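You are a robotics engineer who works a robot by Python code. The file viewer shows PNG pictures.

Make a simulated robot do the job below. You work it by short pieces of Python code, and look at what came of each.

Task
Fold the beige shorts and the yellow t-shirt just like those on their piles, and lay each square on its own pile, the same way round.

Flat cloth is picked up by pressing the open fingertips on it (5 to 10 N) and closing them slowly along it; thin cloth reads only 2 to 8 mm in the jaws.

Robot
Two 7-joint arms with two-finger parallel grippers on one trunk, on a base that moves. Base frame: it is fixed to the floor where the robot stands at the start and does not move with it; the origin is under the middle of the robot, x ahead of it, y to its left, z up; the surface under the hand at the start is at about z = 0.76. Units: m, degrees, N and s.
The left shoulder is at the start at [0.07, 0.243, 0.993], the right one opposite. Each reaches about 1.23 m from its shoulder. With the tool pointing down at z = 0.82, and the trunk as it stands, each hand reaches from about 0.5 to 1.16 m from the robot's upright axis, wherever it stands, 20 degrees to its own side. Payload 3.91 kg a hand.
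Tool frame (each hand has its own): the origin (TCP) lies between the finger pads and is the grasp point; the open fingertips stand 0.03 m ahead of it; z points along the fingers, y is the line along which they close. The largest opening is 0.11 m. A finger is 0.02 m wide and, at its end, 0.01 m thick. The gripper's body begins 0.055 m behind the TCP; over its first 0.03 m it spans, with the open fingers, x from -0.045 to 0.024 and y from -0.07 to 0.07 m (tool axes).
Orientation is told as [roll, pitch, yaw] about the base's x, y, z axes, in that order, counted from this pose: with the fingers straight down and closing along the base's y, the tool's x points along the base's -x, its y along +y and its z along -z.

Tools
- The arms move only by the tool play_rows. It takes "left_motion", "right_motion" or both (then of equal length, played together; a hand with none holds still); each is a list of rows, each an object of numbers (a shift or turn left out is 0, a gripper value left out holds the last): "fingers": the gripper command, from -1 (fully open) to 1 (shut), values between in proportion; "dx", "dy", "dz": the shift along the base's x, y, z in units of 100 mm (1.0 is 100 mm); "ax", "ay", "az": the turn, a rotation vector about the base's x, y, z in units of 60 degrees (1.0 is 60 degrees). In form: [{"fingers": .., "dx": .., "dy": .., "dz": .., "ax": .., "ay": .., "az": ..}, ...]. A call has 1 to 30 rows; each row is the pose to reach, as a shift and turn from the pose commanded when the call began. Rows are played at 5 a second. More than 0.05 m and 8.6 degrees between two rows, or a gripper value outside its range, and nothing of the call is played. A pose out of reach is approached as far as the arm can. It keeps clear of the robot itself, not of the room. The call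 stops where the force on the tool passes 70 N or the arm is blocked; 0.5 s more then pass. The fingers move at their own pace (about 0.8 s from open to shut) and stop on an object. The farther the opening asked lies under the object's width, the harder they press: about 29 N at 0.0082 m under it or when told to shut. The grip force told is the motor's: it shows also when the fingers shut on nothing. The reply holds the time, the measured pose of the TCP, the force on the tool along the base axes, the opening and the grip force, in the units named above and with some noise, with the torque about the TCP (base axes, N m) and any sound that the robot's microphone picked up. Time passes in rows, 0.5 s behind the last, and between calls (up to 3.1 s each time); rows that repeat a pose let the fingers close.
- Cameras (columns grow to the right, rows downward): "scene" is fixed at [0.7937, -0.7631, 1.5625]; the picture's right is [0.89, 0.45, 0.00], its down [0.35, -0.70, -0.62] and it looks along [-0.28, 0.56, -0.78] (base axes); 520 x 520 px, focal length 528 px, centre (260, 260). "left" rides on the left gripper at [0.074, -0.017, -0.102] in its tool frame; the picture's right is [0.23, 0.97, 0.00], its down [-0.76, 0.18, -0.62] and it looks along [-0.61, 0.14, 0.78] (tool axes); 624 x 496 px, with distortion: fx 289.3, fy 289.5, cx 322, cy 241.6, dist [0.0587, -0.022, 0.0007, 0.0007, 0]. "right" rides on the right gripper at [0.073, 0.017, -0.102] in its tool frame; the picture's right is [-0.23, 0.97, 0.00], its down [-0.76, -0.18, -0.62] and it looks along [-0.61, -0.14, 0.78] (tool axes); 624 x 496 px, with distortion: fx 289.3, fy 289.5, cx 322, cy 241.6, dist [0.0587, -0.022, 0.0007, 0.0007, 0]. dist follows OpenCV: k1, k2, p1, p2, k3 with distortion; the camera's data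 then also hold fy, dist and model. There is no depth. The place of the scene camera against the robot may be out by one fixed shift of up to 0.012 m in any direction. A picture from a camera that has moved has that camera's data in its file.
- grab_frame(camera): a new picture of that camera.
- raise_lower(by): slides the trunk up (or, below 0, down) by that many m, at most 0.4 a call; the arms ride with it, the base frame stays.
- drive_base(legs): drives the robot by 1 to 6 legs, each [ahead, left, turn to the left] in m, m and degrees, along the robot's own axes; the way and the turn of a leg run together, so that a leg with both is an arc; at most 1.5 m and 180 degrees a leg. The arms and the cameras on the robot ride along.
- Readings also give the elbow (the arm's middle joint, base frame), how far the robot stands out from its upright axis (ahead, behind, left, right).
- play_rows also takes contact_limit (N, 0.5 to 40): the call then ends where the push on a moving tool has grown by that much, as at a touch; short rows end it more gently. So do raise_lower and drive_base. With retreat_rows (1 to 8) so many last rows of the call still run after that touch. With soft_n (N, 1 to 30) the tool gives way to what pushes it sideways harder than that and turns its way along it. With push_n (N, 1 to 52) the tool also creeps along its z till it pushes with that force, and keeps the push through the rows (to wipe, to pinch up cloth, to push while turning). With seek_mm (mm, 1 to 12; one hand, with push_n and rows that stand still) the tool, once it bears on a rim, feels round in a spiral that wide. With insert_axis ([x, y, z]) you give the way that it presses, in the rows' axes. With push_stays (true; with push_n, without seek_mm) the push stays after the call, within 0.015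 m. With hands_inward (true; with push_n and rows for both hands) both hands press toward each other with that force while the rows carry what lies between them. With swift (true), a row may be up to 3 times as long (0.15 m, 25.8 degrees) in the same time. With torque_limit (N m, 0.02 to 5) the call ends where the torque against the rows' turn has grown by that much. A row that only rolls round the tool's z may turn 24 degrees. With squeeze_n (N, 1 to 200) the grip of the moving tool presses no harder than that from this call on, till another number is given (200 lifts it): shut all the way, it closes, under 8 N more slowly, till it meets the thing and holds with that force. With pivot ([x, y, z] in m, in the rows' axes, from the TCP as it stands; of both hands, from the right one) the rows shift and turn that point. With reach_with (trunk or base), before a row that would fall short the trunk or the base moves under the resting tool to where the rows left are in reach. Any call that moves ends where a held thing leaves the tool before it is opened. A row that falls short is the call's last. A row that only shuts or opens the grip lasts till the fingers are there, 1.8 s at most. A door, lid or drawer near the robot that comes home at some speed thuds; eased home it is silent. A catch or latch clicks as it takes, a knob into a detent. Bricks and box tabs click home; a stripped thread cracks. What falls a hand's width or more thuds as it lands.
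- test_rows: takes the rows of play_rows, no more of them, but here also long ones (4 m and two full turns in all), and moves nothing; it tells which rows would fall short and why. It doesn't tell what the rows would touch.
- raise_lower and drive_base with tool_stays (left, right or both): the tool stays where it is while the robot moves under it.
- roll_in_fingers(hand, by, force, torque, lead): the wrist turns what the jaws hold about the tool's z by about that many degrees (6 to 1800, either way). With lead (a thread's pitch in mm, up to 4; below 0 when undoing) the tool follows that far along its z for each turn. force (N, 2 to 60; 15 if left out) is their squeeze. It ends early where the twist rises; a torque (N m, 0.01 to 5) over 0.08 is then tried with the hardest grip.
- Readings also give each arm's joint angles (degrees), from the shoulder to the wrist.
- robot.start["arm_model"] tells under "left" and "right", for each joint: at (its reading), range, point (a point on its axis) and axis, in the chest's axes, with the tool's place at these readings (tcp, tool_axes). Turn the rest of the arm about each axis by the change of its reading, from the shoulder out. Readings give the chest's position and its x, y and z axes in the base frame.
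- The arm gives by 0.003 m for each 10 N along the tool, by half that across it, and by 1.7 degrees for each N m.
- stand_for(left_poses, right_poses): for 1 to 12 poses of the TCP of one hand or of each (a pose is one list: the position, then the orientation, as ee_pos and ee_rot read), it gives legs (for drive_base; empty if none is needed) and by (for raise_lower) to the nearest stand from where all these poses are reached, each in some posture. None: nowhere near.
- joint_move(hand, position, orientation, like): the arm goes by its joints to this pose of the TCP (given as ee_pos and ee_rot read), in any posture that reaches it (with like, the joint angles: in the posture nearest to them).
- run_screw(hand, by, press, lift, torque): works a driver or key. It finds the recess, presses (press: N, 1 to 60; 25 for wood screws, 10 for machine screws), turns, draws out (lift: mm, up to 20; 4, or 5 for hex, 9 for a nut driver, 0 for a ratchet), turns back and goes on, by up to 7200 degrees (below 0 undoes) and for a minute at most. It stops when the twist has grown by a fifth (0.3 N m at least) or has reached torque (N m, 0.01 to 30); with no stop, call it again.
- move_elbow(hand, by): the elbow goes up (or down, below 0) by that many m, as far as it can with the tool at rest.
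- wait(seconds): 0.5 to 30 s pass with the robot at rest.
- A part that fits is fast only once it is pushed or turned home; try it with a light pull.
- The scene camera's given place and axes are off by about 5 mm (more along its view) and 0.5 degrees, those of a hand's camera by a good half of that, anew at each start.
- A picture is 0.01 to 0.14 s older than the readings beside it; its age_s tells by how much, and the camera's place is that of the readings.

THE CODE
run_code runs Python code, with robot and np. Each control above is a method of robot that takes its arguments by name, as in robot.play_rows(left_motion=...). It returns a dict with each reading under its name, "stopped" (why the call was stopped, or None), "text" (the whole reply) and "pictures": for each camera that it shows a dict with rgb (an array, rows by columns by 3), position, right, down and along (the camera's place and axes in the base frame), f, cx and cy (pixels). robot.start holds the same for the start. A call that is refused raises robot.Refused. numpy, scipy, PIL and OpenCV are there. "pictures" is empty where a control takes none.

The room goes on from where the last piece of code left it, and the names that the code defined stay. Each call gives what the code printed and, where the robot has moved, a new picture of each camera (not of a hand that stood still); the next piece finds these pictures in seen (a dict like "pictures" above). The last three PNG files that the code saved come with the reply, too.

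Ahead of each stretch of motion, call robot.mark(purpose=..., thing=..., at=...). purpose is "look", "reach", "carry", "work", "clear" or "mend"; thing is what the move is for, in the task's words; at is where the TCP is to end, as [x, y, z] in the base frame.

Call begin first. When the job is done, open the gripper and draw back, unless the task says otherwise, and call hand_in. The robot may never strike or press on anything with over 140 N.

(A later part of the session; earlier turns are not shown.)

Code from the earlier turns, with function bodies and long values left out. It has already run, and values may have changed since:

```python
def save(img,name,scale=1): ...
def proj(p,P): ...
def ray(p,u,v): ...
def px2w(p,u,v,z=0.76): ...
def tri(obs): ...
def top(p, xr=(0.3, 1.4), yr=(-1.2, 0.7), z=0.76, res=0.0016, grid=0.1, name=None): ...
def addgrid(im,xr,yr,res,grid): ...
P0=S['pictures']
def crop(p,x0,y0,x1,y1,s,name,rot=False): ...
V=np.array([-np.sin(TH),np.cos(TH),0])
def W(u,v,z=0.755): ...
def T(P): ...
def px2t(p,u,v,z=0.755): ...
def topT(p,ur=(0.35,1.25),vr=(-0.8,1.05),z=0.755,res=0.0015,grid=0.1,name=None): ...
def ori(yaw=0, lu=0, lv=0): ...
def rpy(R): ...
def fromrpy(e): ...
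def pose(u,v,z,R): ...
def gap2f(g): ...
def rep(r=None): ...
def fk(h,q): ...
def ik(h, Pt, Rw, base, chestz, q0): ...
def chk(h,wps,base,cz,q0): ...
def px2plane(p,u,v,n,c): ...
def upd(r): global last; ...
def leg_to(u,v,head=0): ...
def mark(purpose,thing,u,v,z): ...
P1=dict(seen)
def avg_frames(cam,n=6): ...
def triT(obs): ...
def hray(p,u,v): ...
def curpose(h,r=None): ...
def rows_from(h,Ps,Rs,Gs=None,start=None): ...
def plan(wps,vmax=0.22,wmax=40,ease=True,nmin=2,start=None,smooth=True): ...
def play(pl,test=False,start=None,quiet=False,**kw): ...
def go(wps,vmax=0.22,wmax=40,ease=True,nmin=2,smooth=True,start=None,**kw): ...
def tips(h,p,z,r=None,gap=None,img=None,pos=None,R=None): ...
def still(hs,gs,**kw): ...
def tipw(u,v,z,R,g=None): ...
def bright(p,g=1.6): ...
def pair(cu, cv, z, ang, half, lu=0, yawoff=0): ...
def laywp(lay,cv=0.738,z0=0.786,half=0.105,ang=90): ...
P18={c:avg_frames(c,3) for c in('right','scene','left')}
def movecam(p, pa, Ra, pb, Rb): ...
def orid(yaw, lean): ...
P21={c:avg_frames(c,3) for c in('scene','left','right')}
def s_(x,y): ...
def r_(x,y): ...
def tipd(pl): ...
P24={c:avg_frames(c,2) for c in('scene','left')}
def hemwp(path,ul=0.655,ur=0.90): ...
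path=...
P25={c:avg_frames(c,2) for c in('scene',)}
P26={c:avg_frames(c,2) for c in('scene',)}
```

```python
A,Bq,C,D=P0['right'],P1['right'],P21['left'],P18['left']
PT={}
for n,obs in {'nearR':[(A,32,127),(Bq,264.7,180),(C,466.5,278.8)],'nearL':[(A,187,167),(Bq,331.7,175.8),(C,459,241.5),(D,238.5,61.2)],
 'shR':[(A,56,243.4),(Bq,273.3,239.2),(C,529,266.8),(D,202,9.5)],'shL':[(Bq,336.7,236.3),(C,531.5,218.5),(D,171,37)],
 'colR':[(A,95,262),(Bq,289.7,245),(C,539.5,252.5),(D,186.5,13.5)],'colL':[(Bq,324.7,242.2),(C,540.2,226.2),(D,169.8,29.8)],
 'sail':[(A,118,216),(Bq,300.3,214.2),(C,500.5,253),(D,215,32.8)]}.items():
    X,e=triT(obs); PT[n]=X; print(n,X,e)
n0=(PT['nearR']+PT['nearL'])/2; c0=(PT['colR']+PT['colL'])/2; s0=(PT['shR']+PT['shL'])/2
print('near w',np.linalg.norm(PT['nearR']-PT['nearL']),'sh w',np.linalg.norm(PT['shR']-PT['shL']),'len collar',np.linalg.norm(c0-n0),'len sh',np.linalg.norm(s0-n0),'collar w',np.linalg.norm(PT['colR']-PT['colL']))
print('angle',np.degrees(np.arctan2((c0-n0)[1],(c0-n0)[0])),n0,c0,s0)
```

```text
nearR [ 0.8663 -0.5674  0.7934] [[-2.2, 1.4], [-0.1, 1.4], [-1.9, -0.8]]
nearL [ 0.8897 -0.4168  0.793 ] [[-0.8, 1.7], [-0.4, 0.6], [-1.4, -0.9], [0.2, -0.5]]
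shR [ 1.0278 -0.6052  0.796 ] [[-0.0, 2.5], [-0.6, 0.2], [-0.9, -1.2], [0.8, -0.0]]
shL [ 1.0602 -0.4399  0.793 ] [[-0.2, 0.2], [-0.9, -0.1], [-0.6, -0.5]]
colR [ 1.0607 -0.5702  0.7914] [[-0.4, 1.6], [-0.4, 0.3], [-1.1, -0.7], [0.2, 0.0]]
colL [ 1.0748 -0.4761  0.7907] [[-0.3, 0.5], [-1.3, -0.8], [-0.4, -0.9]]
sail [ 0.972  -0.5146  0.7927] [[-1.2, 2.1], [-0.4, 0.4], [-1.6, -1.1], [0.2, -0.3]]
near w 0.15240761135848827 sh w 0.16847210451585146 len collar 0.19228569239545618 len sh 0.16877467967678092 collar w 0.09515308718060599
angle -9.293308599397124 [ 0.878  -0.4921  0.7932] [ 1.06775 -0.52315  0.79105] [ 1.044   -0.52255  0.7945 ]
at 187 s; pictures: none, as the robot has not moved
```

```python
wp={'left':[tipw(0.652,0.40,0.86,ori(120,0,-20),0.034),tipw(0.65,0.385,0.84,ori(50,0,-5),0.034),tipw(0.648,0.375,0.80,ori(0),0.034)],
    'right':[tipw(0.84,0.22,0.88,ori(180,0,-20),0.036),tipw(0.68,0.12,0.86,ori(180,0,-3),0.036),tipw(0.586,0.115,0.80,ori(180),0.036)]}
mark('reach','yellow t-shirt',0.648,0.375,0.83)
r=go(wp,vmax=0.2,wmax=42)
P27={c:avg_frames(c,2) for c in('scene','left','right')}
save(np.hstack([tips('left',P27['left'],0.763,img=bright(P27['left'],1.3)['rgb'])[20:280,190:470],tips('right',P27['right'],0.763,img=bright(P27['right'],1.4)['rgb'])[20:280,190:470]]),'a.png',2.3)
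```

```text
24 rows: every row is in reach
t 192.9 stopped None
left T [0.6488 0.3748 0.8296] rpyT [-0.2  0.2 -0.1] F [-0.1  0.1 -0.2] gap 0.0339 grip 0.1 q [95.7, 25.9, -126.7, 113.9, -100.4, 56.5, -90.2] elb [0.6  0.79 1.3 ]
right T [0.5868 0.1153 0.83  ] rpyT [  0.    0.  179.8] F [ 0.3  0.  -0.2] gap 0.0364 grip 0.2 q [72.4, 56.2, -101.6, 125.7, 65.4, -75.0, -106.3] elb [ 0.41 -0.33  1.17]
base T [0.028 0.344] head -0.3 chest z 1.2763 out [0.69, 0.27, 0.54, 0.76]
at 193 s; pictures: scene, right, left, a.png
```

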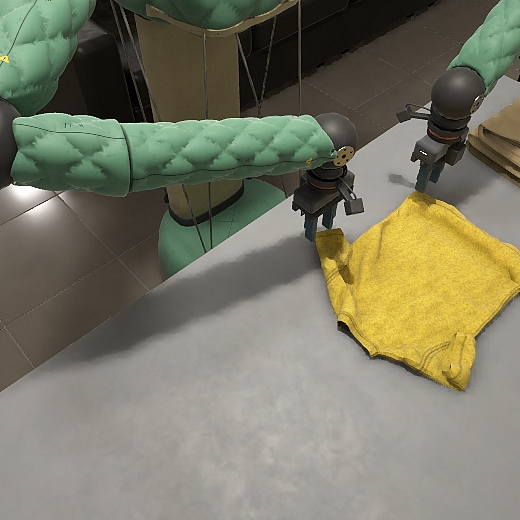

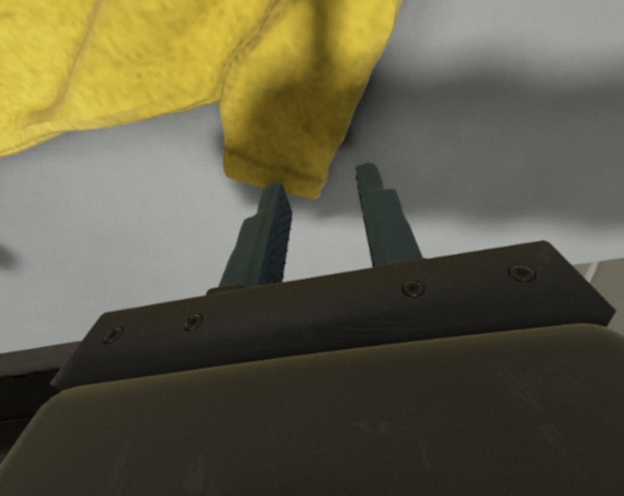

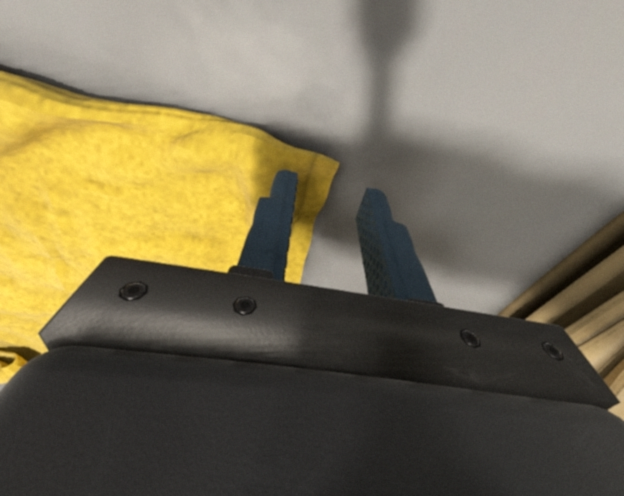

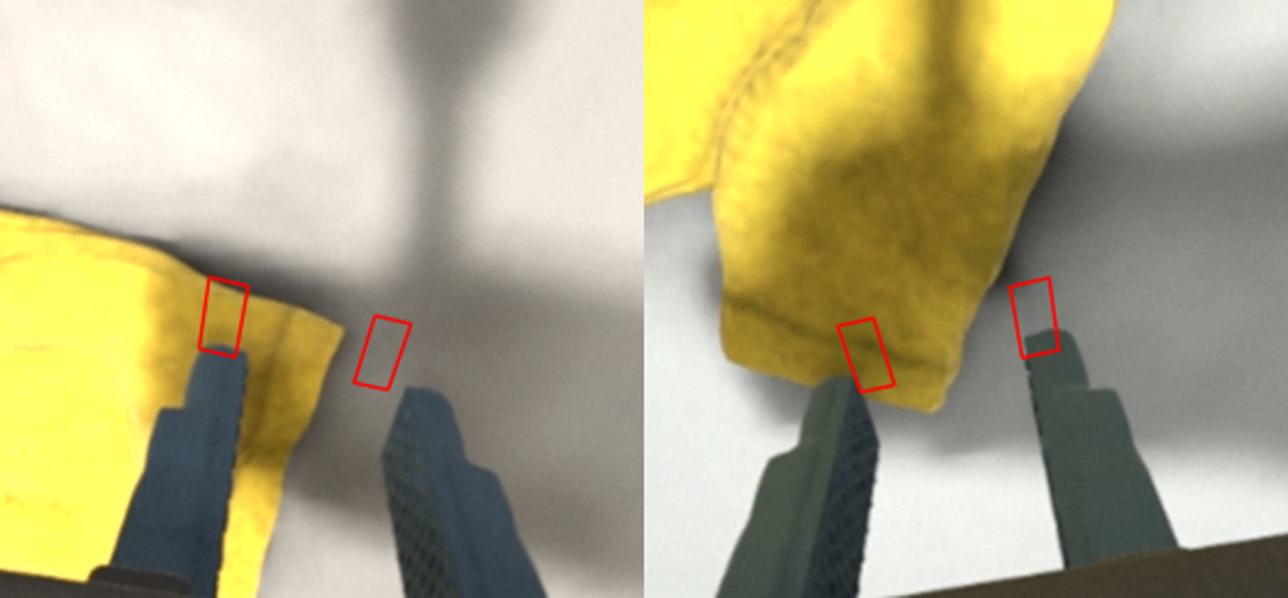

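```python
crop(bright(P26['scene'],1.2),300,175,460,275,7,'a.png')
print('hem corner',triT([(P27['left'],339.5,162.5),(P26['scene'],420.3,187.7)]))
print('cuff top',triT([(P27['right'],319,198),(P26['scene'],313,234)]),'cuff low',triT([(P27['right'],225,175),(P26['scene'],342,229)]),'armpit',triT([(P27['right'],220,101),(P26['scene'],350,246)]))
for c in('left','right'):
    topT(bright(P27[c],1.2),(0.53,0.83),(0.0,0.45),z=0.77,res=0.0005,grid=0.05,name=c+'.png')
```

```text
hem corner (array([0.6383, 0.3824, 0.7749]), [[-0.9, -1.7], [0.5, -0.1]])
cuff top (array([0.5683, 0.1219, 0.767 ]), [[-0.1, -0.3], [-0.0, -0.1]]) cuff low (array([0.5975, 0.175 , 0.7662]), [[-1.4, -1.5], [-0.5, -0.2]]) armpit (array([0.633 , 0.1639, 0.7519]), [[0.6, 0.4], [0.2, 0.0]])
at 193 s; pictures: a.png, left.png, right.png
```

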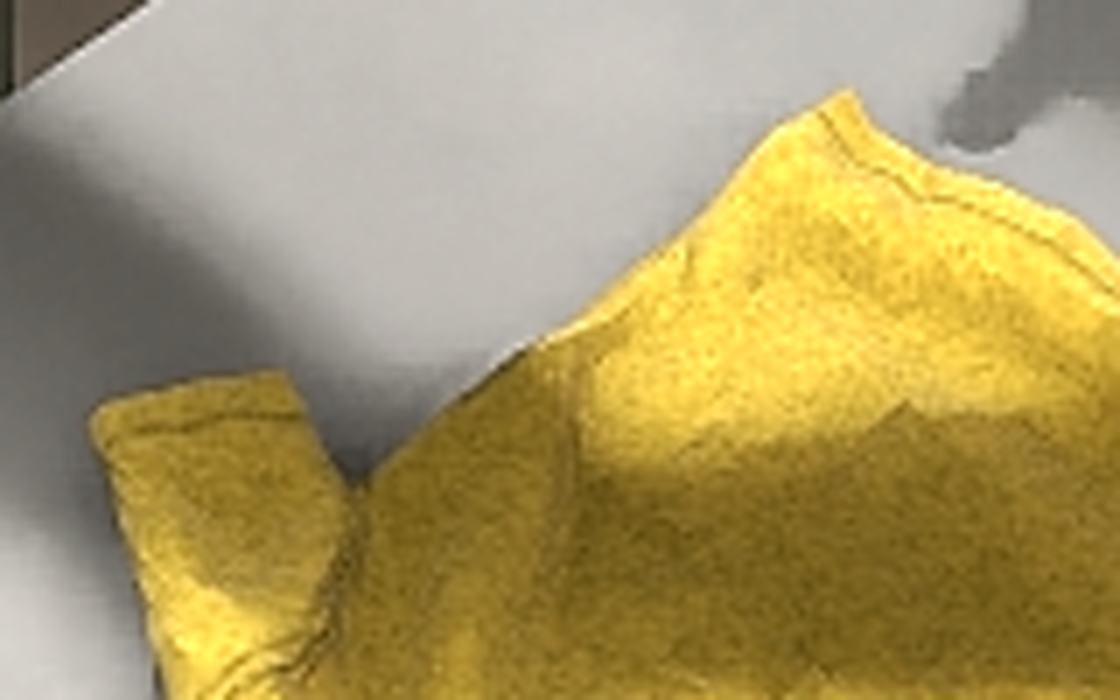

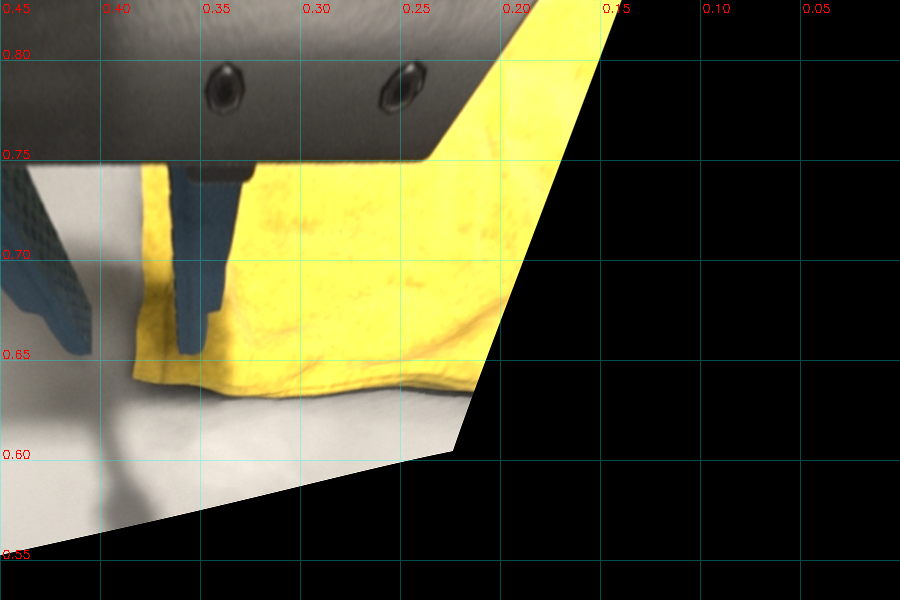

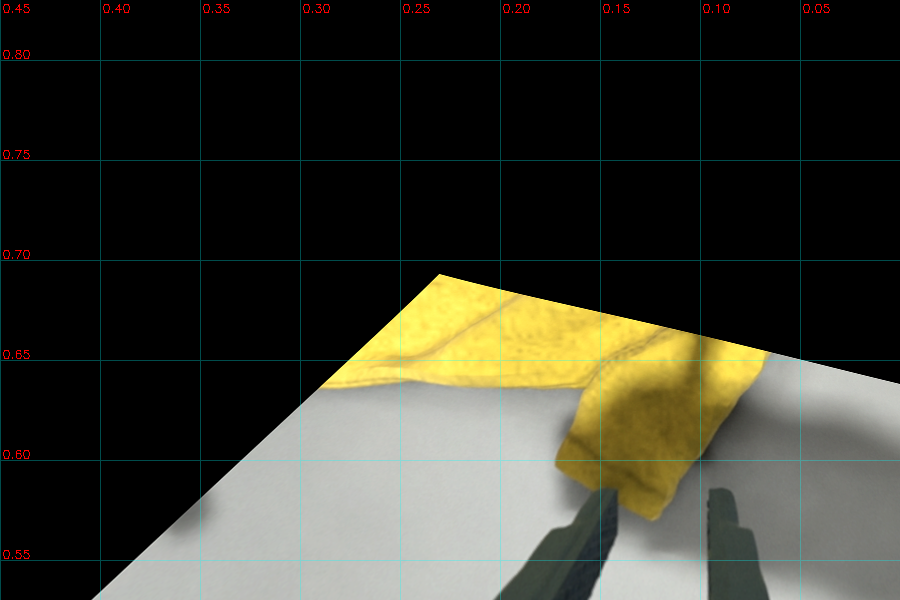

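```python
wp={'left':[tipw(0.652,0.395,0.792,ori(0,0,-30),0.025),tipw(0.652,0.392,0.7785,ori(0,0,-45),0.024),tipw(0.652,0.380,0.7772,ori(0,0,-45),0.024)],
    'right':[tipw(0.591,0.114,0.785,ori(180),0.034),tipw(0.592,0.114,0.772,ori(180),0.034),tipw(0.592,0.114,0.766,ori(180),0.034)]}
mark('reach','yellow t-shirt',0.652,0.379,0.798)
r=go(wp,vmax=0.06,wmax=40)
P28={c:avg_frames(c,2) for c in('left','right')}
save(np.hstack([bright(P28['left'],1.2)['rgb'][40:280,200:460],bright(P28['right'],1.4)['rgb'][40:280,200:460]]),'a.png',2.4)
```

```text
9 rows: every row is in reach
t 195.0 stopped None
left T [0.652  0.4022 0.7981] rpyT [-44.9  -0.    0.2] F [1.5 1.  0.1] gap 0.0238 grip 0.1 q [79.5, 45.5, -117.2, 112.3, -81.3, 20.4, -130.6] elb [0.5  0.95 1.19]
right T [0.5924 0.1139 0.7959] rpyT [-1.000e-01  0.000e+00  1.799e+02] F [ 0.4 -0.1  0.7] gap 0.0333 grip 0.1 q [70.1, 55.2, -102.4, 122.8, 63.4, -72.7, -107.2] elb [ 0.41 -0.33  1.16]
base T [0.028 0.344] head -0.2 chest z 1.2769 out [0.69, 0.27, 0.7, 0.75]
at 195 s; pictures: scene, right, left, a.png
```

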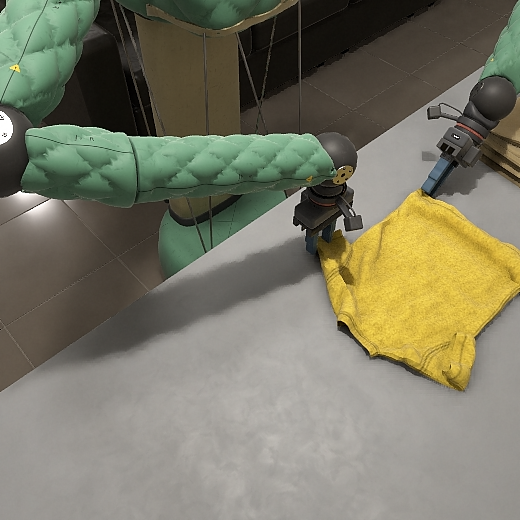

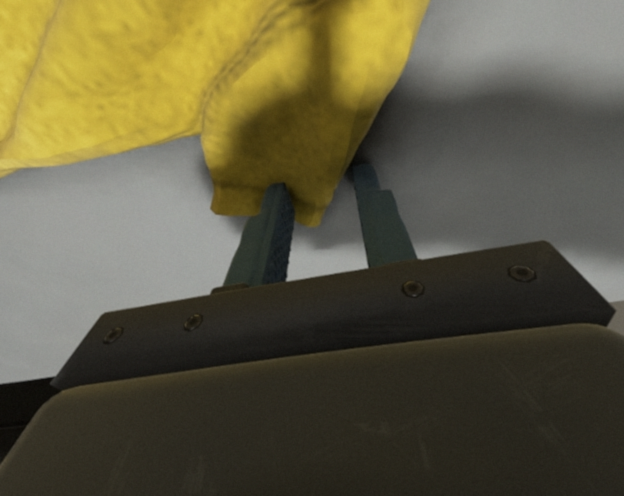

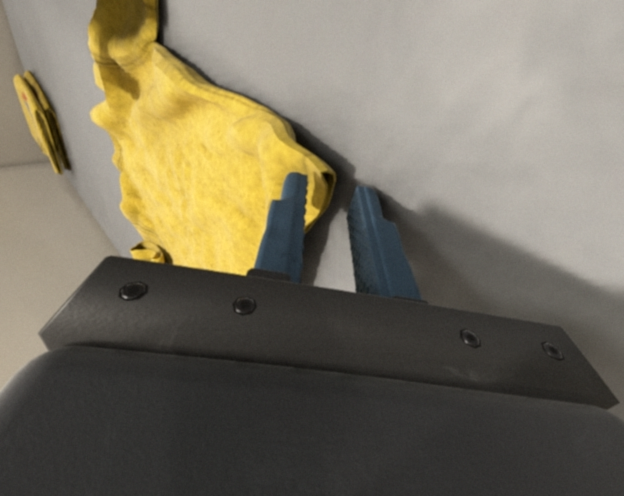

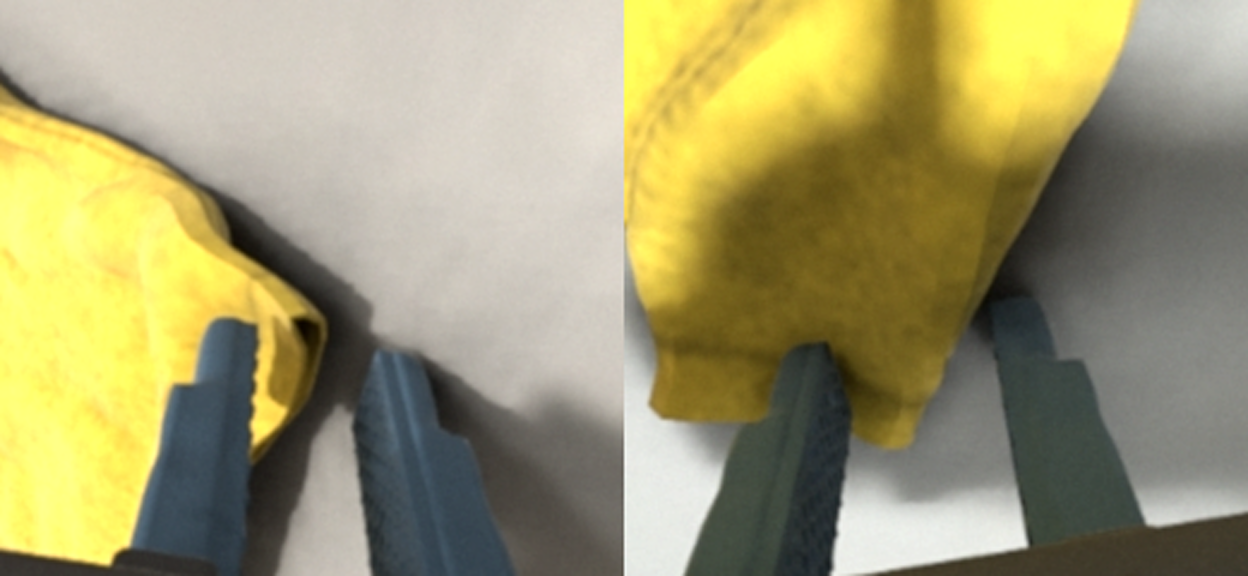

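```python
mark('reach','yellow t-shirt',0.652,0.379,0.798)
r=go({'left':[tipw(0.652,0.358,0.7772,ori(0,0,-45))]},vmax=0.04,quiet=True)
Pa=avg_frames('left',2)
r=still(['left'],[0.0],squeeze_n=12)
r=still(['right'],[None,None,None,0.025,0.016,0.0],push_n=5,squeeze_n=12); rep()
P29={c:avg_frames(c,2) for c in('left','right')}
save(np.hstack([bright(Pa,1.2)['rgb'][60:280,230:420],bright(P29['left'],1.2)['rgb'][60:280,230:420],bright(P29['right'],1.4)['rgb'][60:280,210:420]]),'a.png',2.2)
```

```text
3 rows: every row is in reach
t 200.9 stopped None
left T [0.6521 0.379  0.799 ] rpyT [-45.1   0.2  -0. ] F [1.3 1.  0.2] gap 0.0024 grip 12.5 q [79.7, 43.2, -117.3, 111.9, -83.5, 19.8, -126.8] elb [0.51 0.93 1.19]
right T [0.5921 0.1145 0.7942] rpyT [ 0.000e+00 -1.000e-01  1.799e+02] F [ 0.  -0.4  4.5] gap 0.0038 grip 13.1 q [69.9, 55.1, -102.4, 122.6, 63.2, -72.7, -107.2] elb [ 0.41 -0.33  1.15]
base T [0.028 0.344] head -0.3 chest z 1.2769 out [0.69, 0.27, 0.68, 0.75]
at 201 s; pictures: scene, right, left, a.png
```

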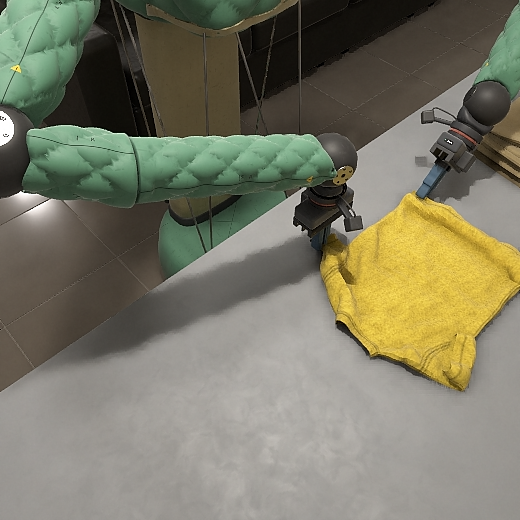

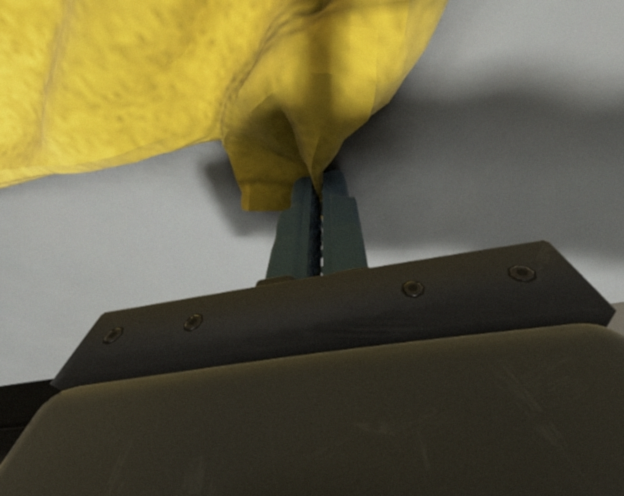

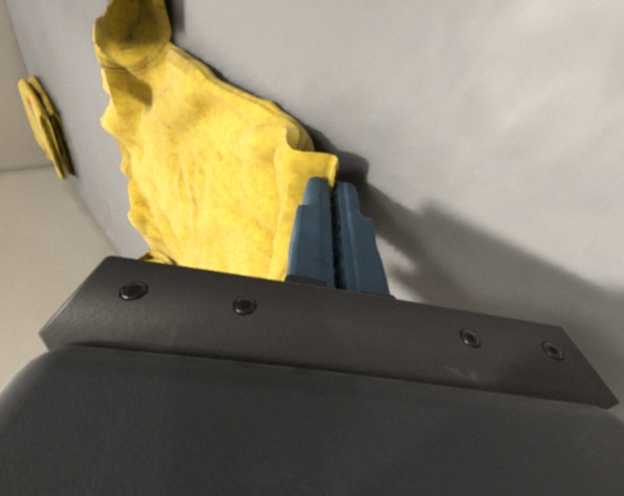

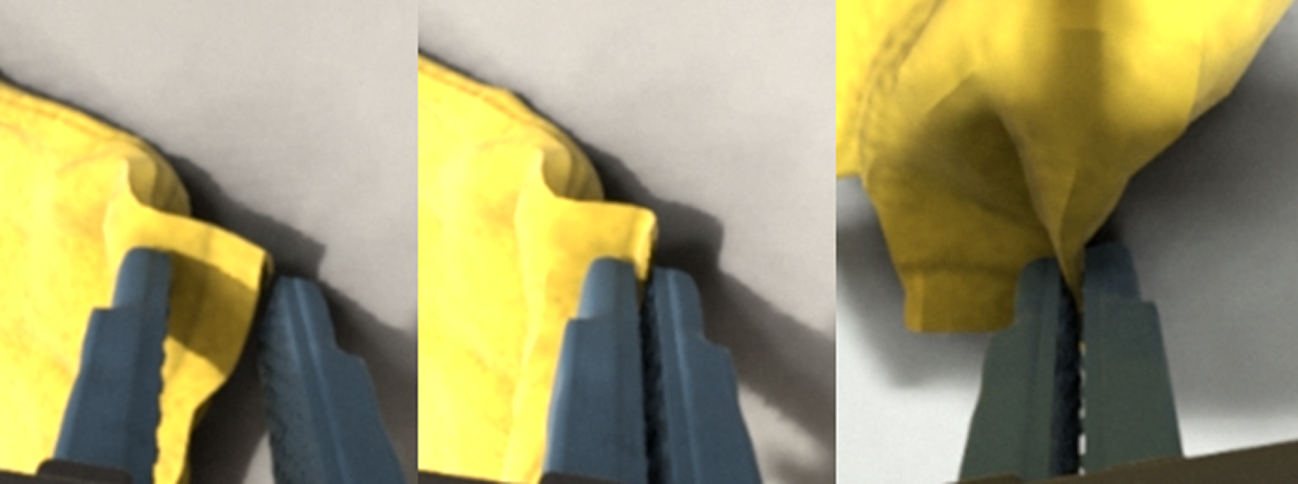

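```python
wl=[];wr=[]
for th in(20,45,70,95,120,145,165,180):
    a=np.radians(th); s=th/180
    wl.append(tipw(0.693-0.040*np.cos(a),0.358+0.012*min(1,th/45),0.777+0.010*s+0.028*np.sin(a),ori(th,0,-45-5*min(1,th/45))))
    wr.append(tipw(0.692-0.098*np.cos(a),0.1145+0.004*s,0.765+0.027*s+0.080*np.sin(a),ori(180-th,0,50*min(1,th/70))))
mark('work','yellow t-shirt',*wr[-1][0])
r=go({'left':wl,'right':wr},vmax=0.12,wmax=41)
P30={c:avg_frames(c,2) for c in('scene',)}
topT(bright(P30['scene'],1.1),(0.53,1.03),(-0.1,0.45),z=0.77,res=0.0005,grid=0.05,name='a.png')
```

```text
26 rows: every row is in reach
t 207.1 stopped None
left T [0.7326 0.3924 0.806 ] rpyT [ 50.1  -0.2 179.8] F [ 1.1  1.3 -0.1] gap 0.0024 grip 11.9 q [91.8, 35.7, -132.8, 102.0, -11.1, 15.7, -11.4] elb [0.56 0.88 1.27]
right T [0.7894 0.0948 0.8093] rpyT [49.7  0.1  0.2] F [0.1 0.3 0.2] gap 0.0032 grip 11.5 q [70.0, 54.2, -98.8, 92.0, 132.6, -43.4, 5.8] elb [ 0.42 -0.32  1.15]
base T [0.028 0.344] head -0.3 chest z 1.277 out [0.82, 0.27, 0.63, 0.75]
at 207 s; pictures: scene, right, left, a.png
```

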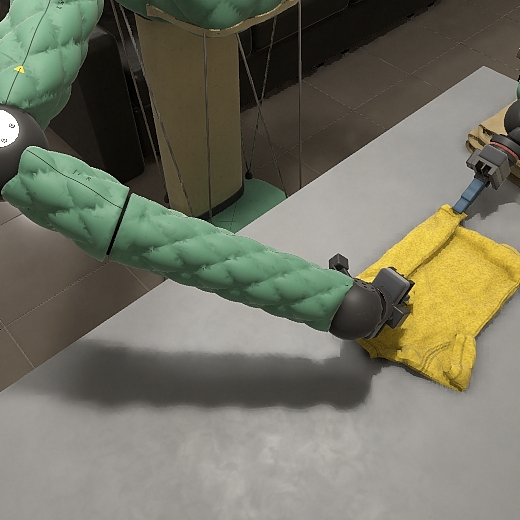

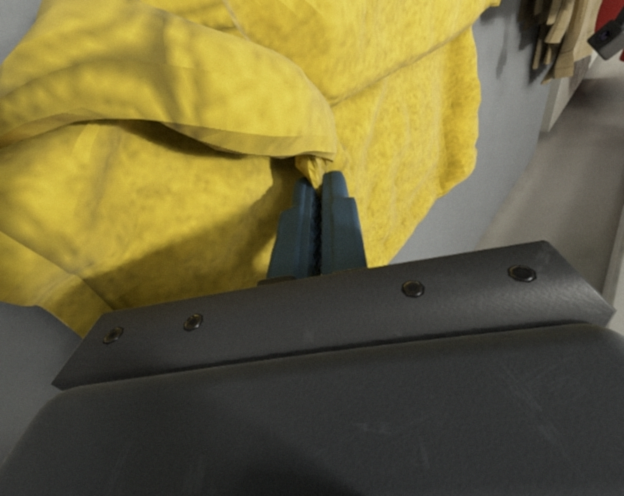

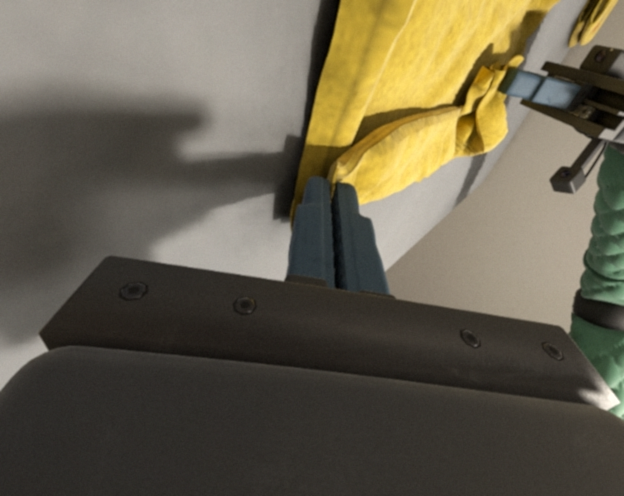

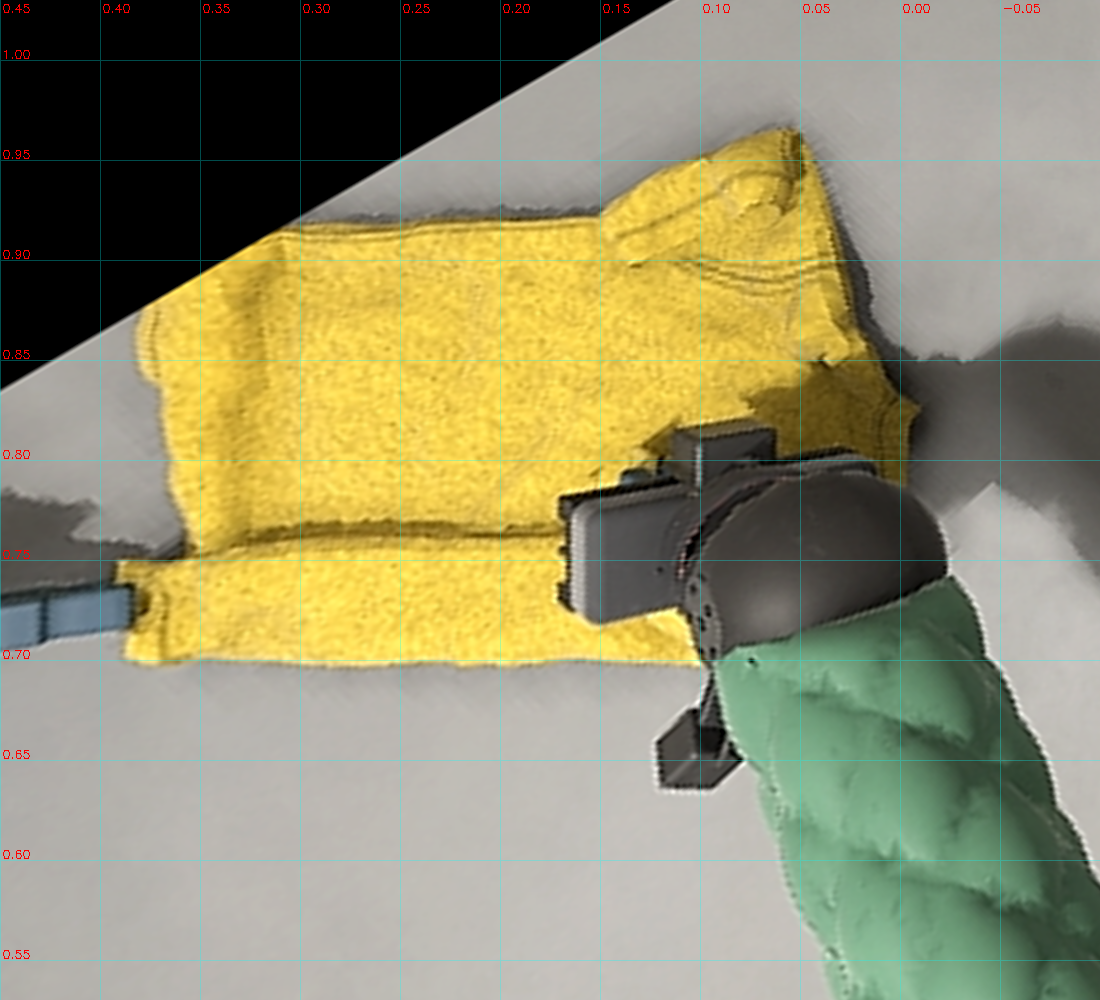

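```python
mark('work','yellow t-shirt',0.733,0.402,0.802)
r=go({'left':[tipw(0.733,0.380,0.783,ori(180,0,-50))],'right':[tipw(0.789,0.118,0.787,ori(0,0,50))]},vmax=0.04,quiet=True)
mark('clear','yellow t-shirt',0.74,0.44,0.85)
r=still(['left','right'],[0.018])
r=go({'left':[tipw(0.733,0.403,0.799,ori(180,0,-50)),tipw(0.76,0.425,0.84,ori(180,0,-45))],'right':[tipw(0.789,0.095,0.806,ori(0,0,50)),tipw(0.82,0.06,0.88,ori(0,0,30))]},vmax=0.12)
P31={c:avg_frames(c,2) for c in('scene','right','left')}
topT(bright(P31['scene'],1.1),(0.58,1.03),(-0.1,0.45),z=0.77,res=0.0005,grid=0.05,name='a.png')
```

```text
2 rows: every row is in reach
7 rows: every row is in reach
t 210.7 stopped None
left T [0.7596 0.4456 0.861 ] rpyT [  45.     0.2 -179.7] F [1. 1. 0.] gap 0.0185 grip 0.1 q [102.4, 36.6, -140.0, 103.4, -12.5, 19.1, -6.4] elb [0.55 0.88 1.35]
right T [0.8201 0.0447 0.9065] rpyT [29.8  0.  -0.3] F [0.2 0.2 0.4] gap 0.0182 grip 0.1 q [88.3, 55.2, -109.2, 95.8, 114.6, -52.1, 27.2] elb [ 0.43 -0.33  1.26]
base T [0.028 0.344] head -0.3 chest z 1.2772 out [0.86, 0.27, 0.64, 0.76]
at 211 s; pictures: scene, right, left, a.png
```

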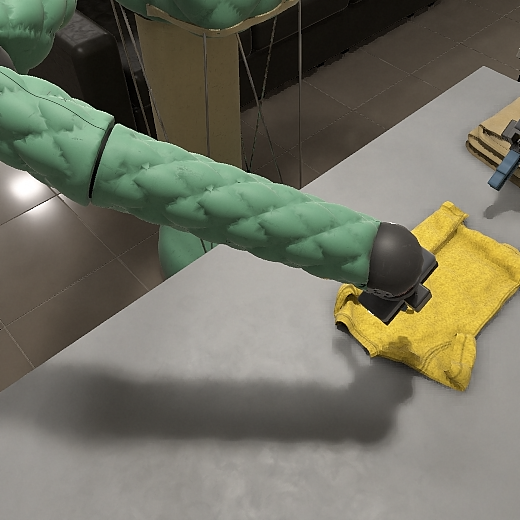

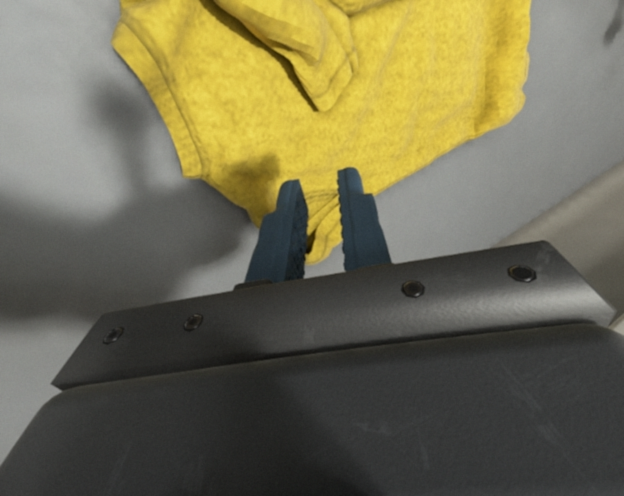

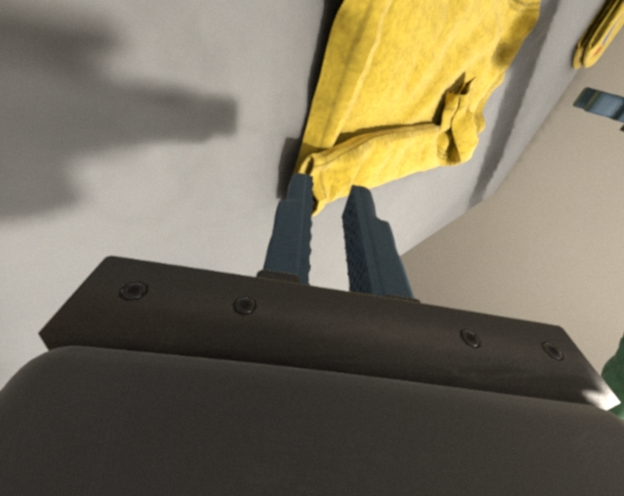

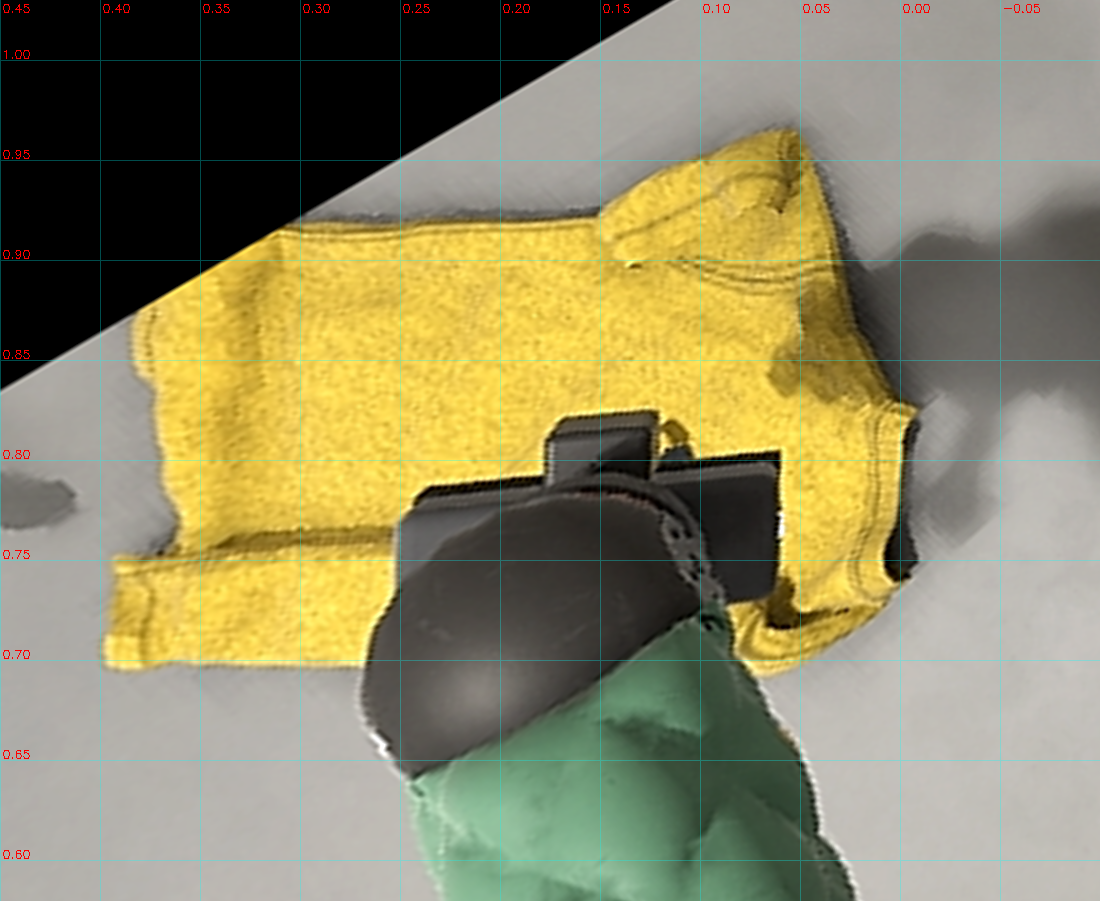

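```python
mark('reach','yellow t-shirt',0.905,0.43,0.82)
r=go({'left':[tipw(0.85,0.425,0.825,ori(180,0,-45),0.026),tipw(0.905,0.412,0.795,ori(180,0,-45),0.026)],'right':[tipw(0.87,0.055,0.865,ori(0,0,25),0.045),tipw(0.915,0.06,0.84,ori(0,0,20),0.05)]},vmax=0.15)
P32={c:avg_frames(c,3) for c in('scene','right','left')}
crop(bright(P32['right'],1.0),200,0,520,260,3.6,'a.png')
crop(bright(P32['left'],1.1),200,40,520,280,3.6,'b.png')
crop(bright(P31['scene'],1.0),410,315,500,400,11,'c.png')
```

```text
7 rows: every row is in reach
t 212.6 stopped None
left T [0.9052 0.433  0.8161] rpyT [ 44.9  -0.3 180. ] F [1.2 0.8 0.2] gap 0.0262 grip 0.0 q [90.5, 29.6, -129.2, 77.8, -16.6, 33.8, -4.2] elb [0.59 0.82 1.26]
right T [0.9146 0.0505 0.8674] rpyT [20.3  0.3  0.4] F [0.1 0.1 0.1] gap 0.0493 grip 0.1 q [87.1, 43.9, -110.6, 80.0, 111.5, -56.6, 26.0] elb [ 0.51 -0.25  1.25]
base T [0.028 0.344] head -0.3 chest z 1.2807 out [0.98, 0.27, 0.58, 0.69]
at 213 s; pictures: scene, right, left, a.png, b.png, c.png
```

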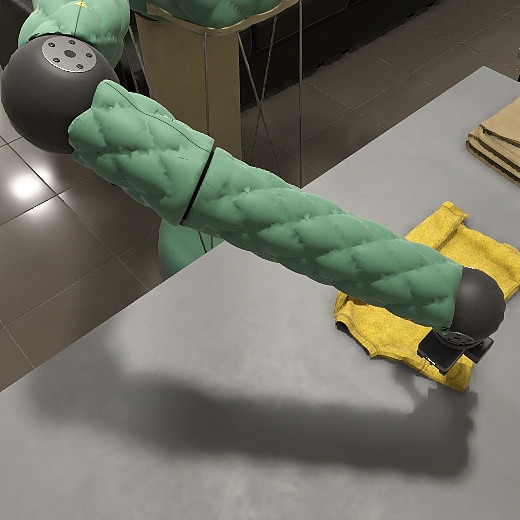

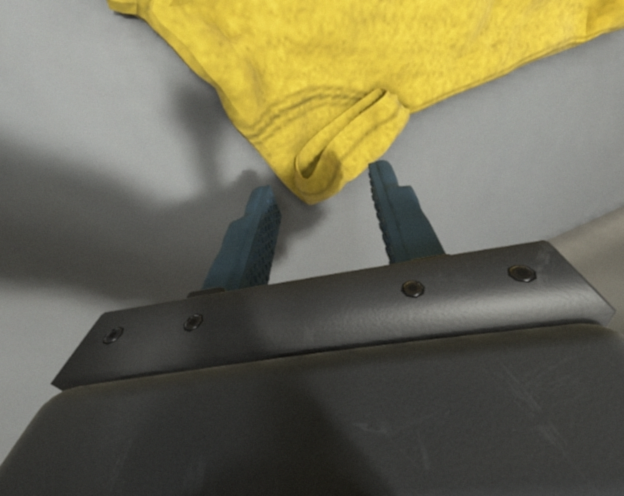

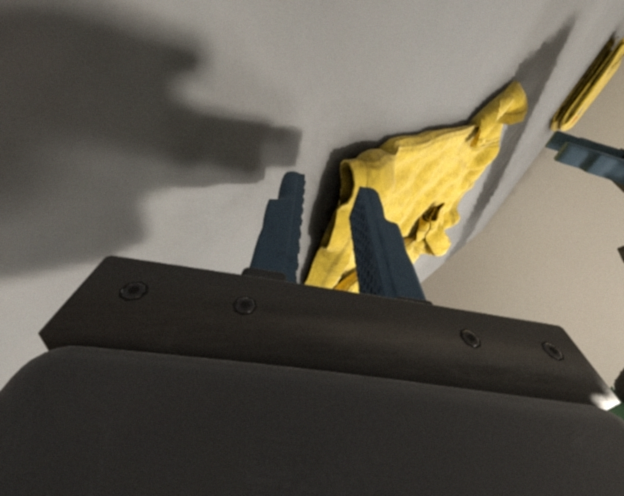

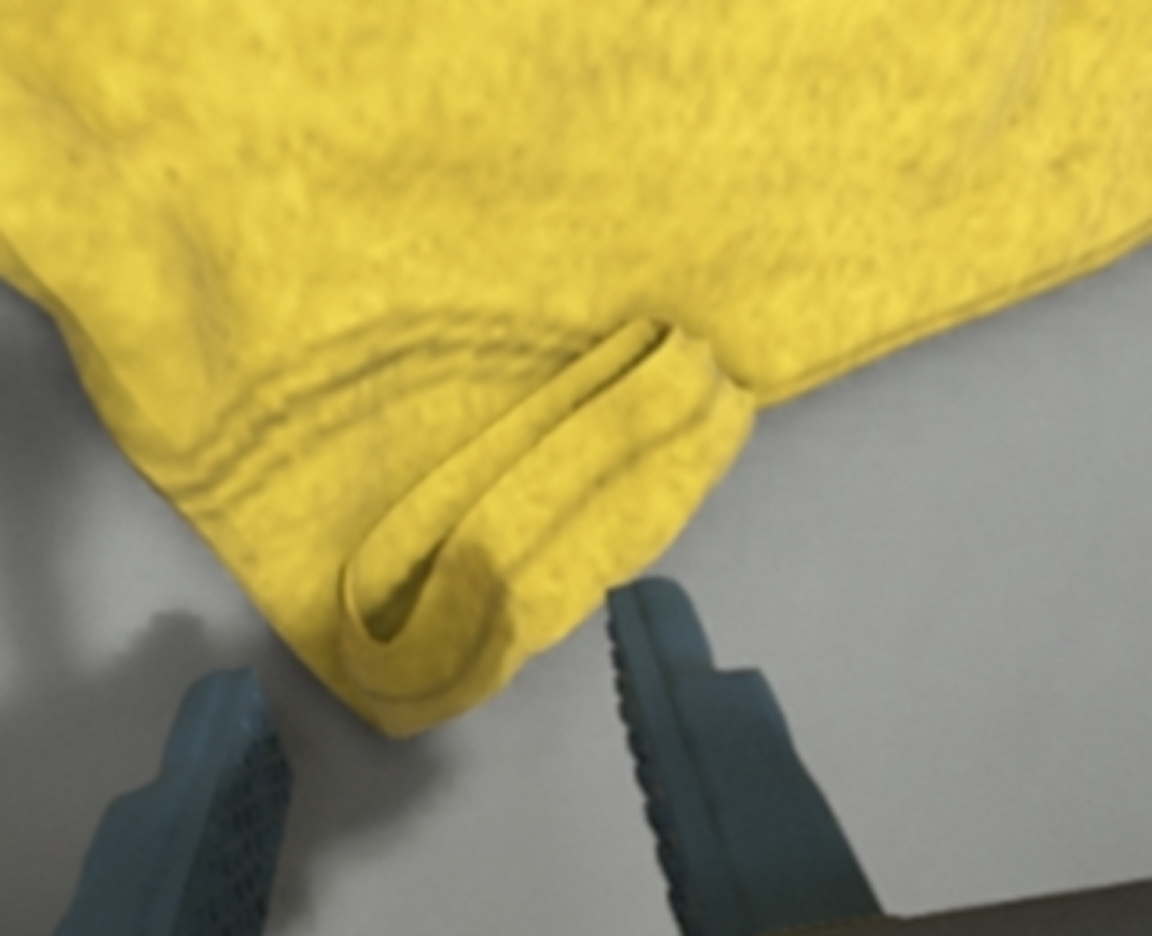

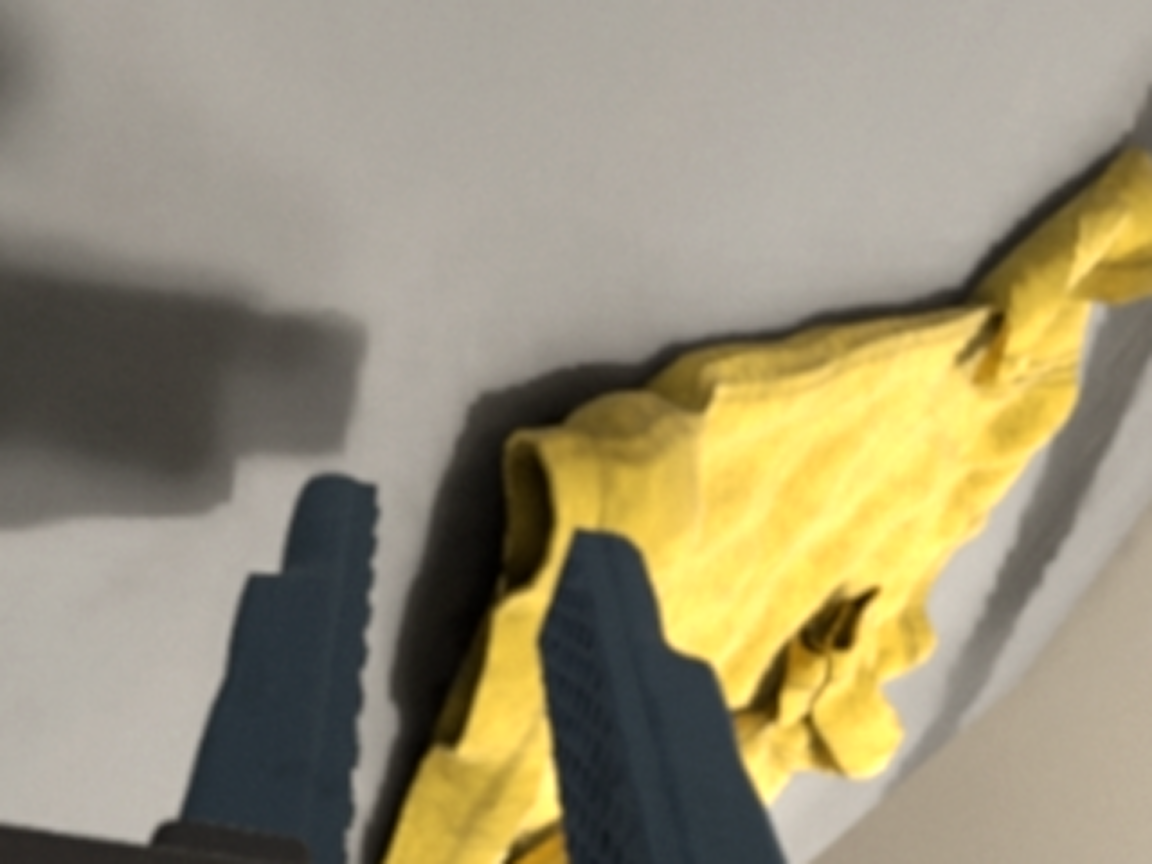

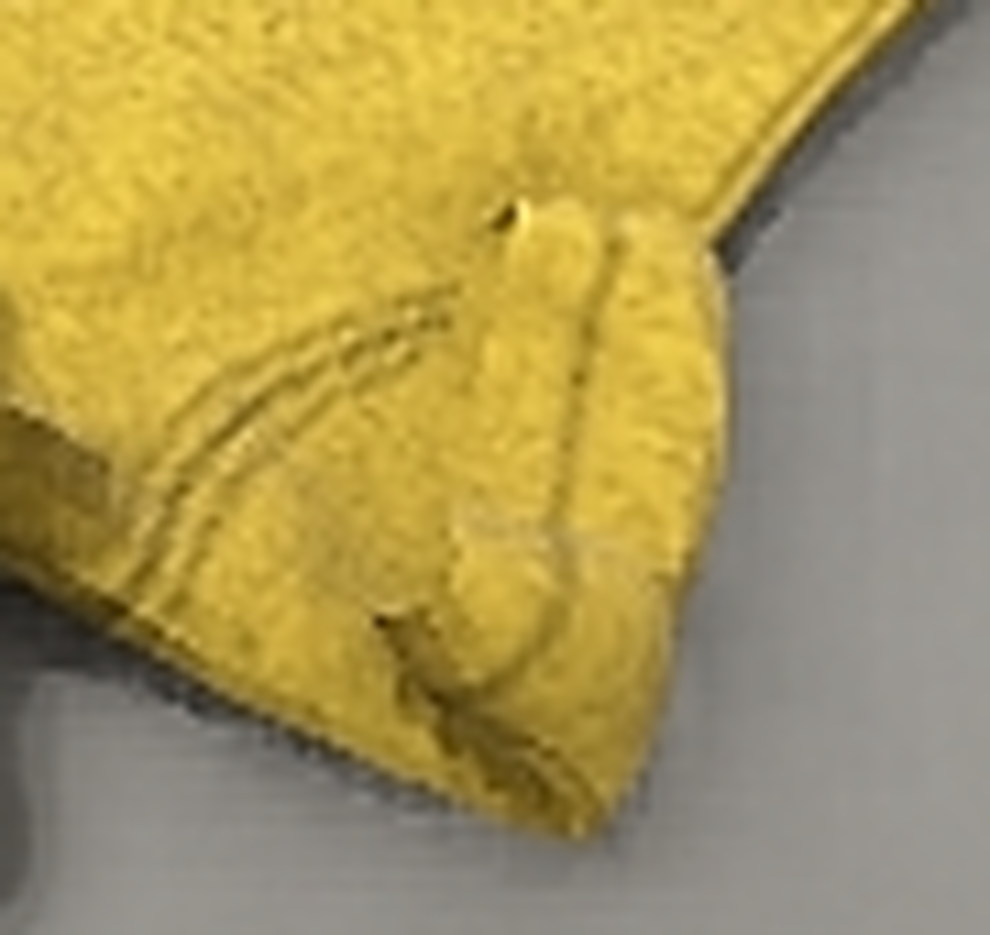

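```python
R_=P32['right'];S_=P31['scene'];L_=P32['left']
print('cuff end',triT([(R_,306.4,177.8),(S_,447.3,370.6)]),triT([(R_,296,163),(S_,444.5,371.5)]))
print('cuff armpit end',triT([(R_,385.6,89.4),(S_,456.8,333.6)]))
print('fold tip',triT([(R_,311,205),(S_,463,391)]),triT([(R_,311,205),(P31['right'],316,265)]))
print('armpit',triT([(R_,410,112),(S_,475,337.5)]))
print('shoulder seam',triT([(R_,249,136),(S_,421,369)]))
print('hem corner',triT([(L_,342,160.5),(P31['left'],345,0)]))
for z in(0.765,0.775,0.785): print(z,px2t(L_,342,160.5,z),px2t(L_,353,163,z),px2t(L_,339,200,z))
print('shadow corner',px2t(L_,333,109.5,0.76),'finger shadow',px2t(L_,301,88,0.76),px2t(L_,296,125,0.76))
crop(bright(L_,1.0),440,60,560,160,9,'a.png')
```

```text
cuff end (array([0.9296, 0.066 , 0.7729]), [[-4.3, -1.8], [2.1, -0.5]]) (array([0.9242, 0.0666, 0.7591]), [[-0.2, -0.0], [0.1, -0.0]])
cuff armpit end (array([0.8961, 0.1461, 0.7569]), [[-1.2, -0.2], [0.5, -0.3]])
fold tip (array([0.9659, 0.068 , 0.7501]), [[-3.2, -1.1], [1.8, -0.6]]) (array([0.9431, 0.0668, 0.7914]), [[4.5, -3.3], [-2.9, 2.7]])
armpit (array([0.9212, 0.1705, 0.7479]), [[-2.2, 0.0], [0.8, -0.6]])
shoulder seam (array([0.895 , 0.0408, 0.7605]), [[-0.1, 0.0], [0.0, 0.0]])
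hem corner (array([0.8454, 0.2471, 0.6765]), [[-4.9, -0.0], [6.1, -0.3]])
0.765 [0.90355593 0.36118076 0.765     ] [0.89963374 0.3471701  0.765     ] [0.86892774 0.35010596 0.765     ]
0.775 [0.91028602 0.37517015 0.775     ] [0.90671402 0.36241044 0.775     ] [0.87874962 0.36508417 0.775     ]
0.785 [0.9170161  0.38915953 0.785     ] [0.9137943  0.37765078 0.785     ] [0.88857151 0.38006238 0.785     ]
shadow corner [0.93525001 0.37732052 0.76      ] finger shadow [0.94589564 0.40544697 0.76      ] [0.92774363 0.4045805  0.76      ]
at 213 s; pictures: a.png
```

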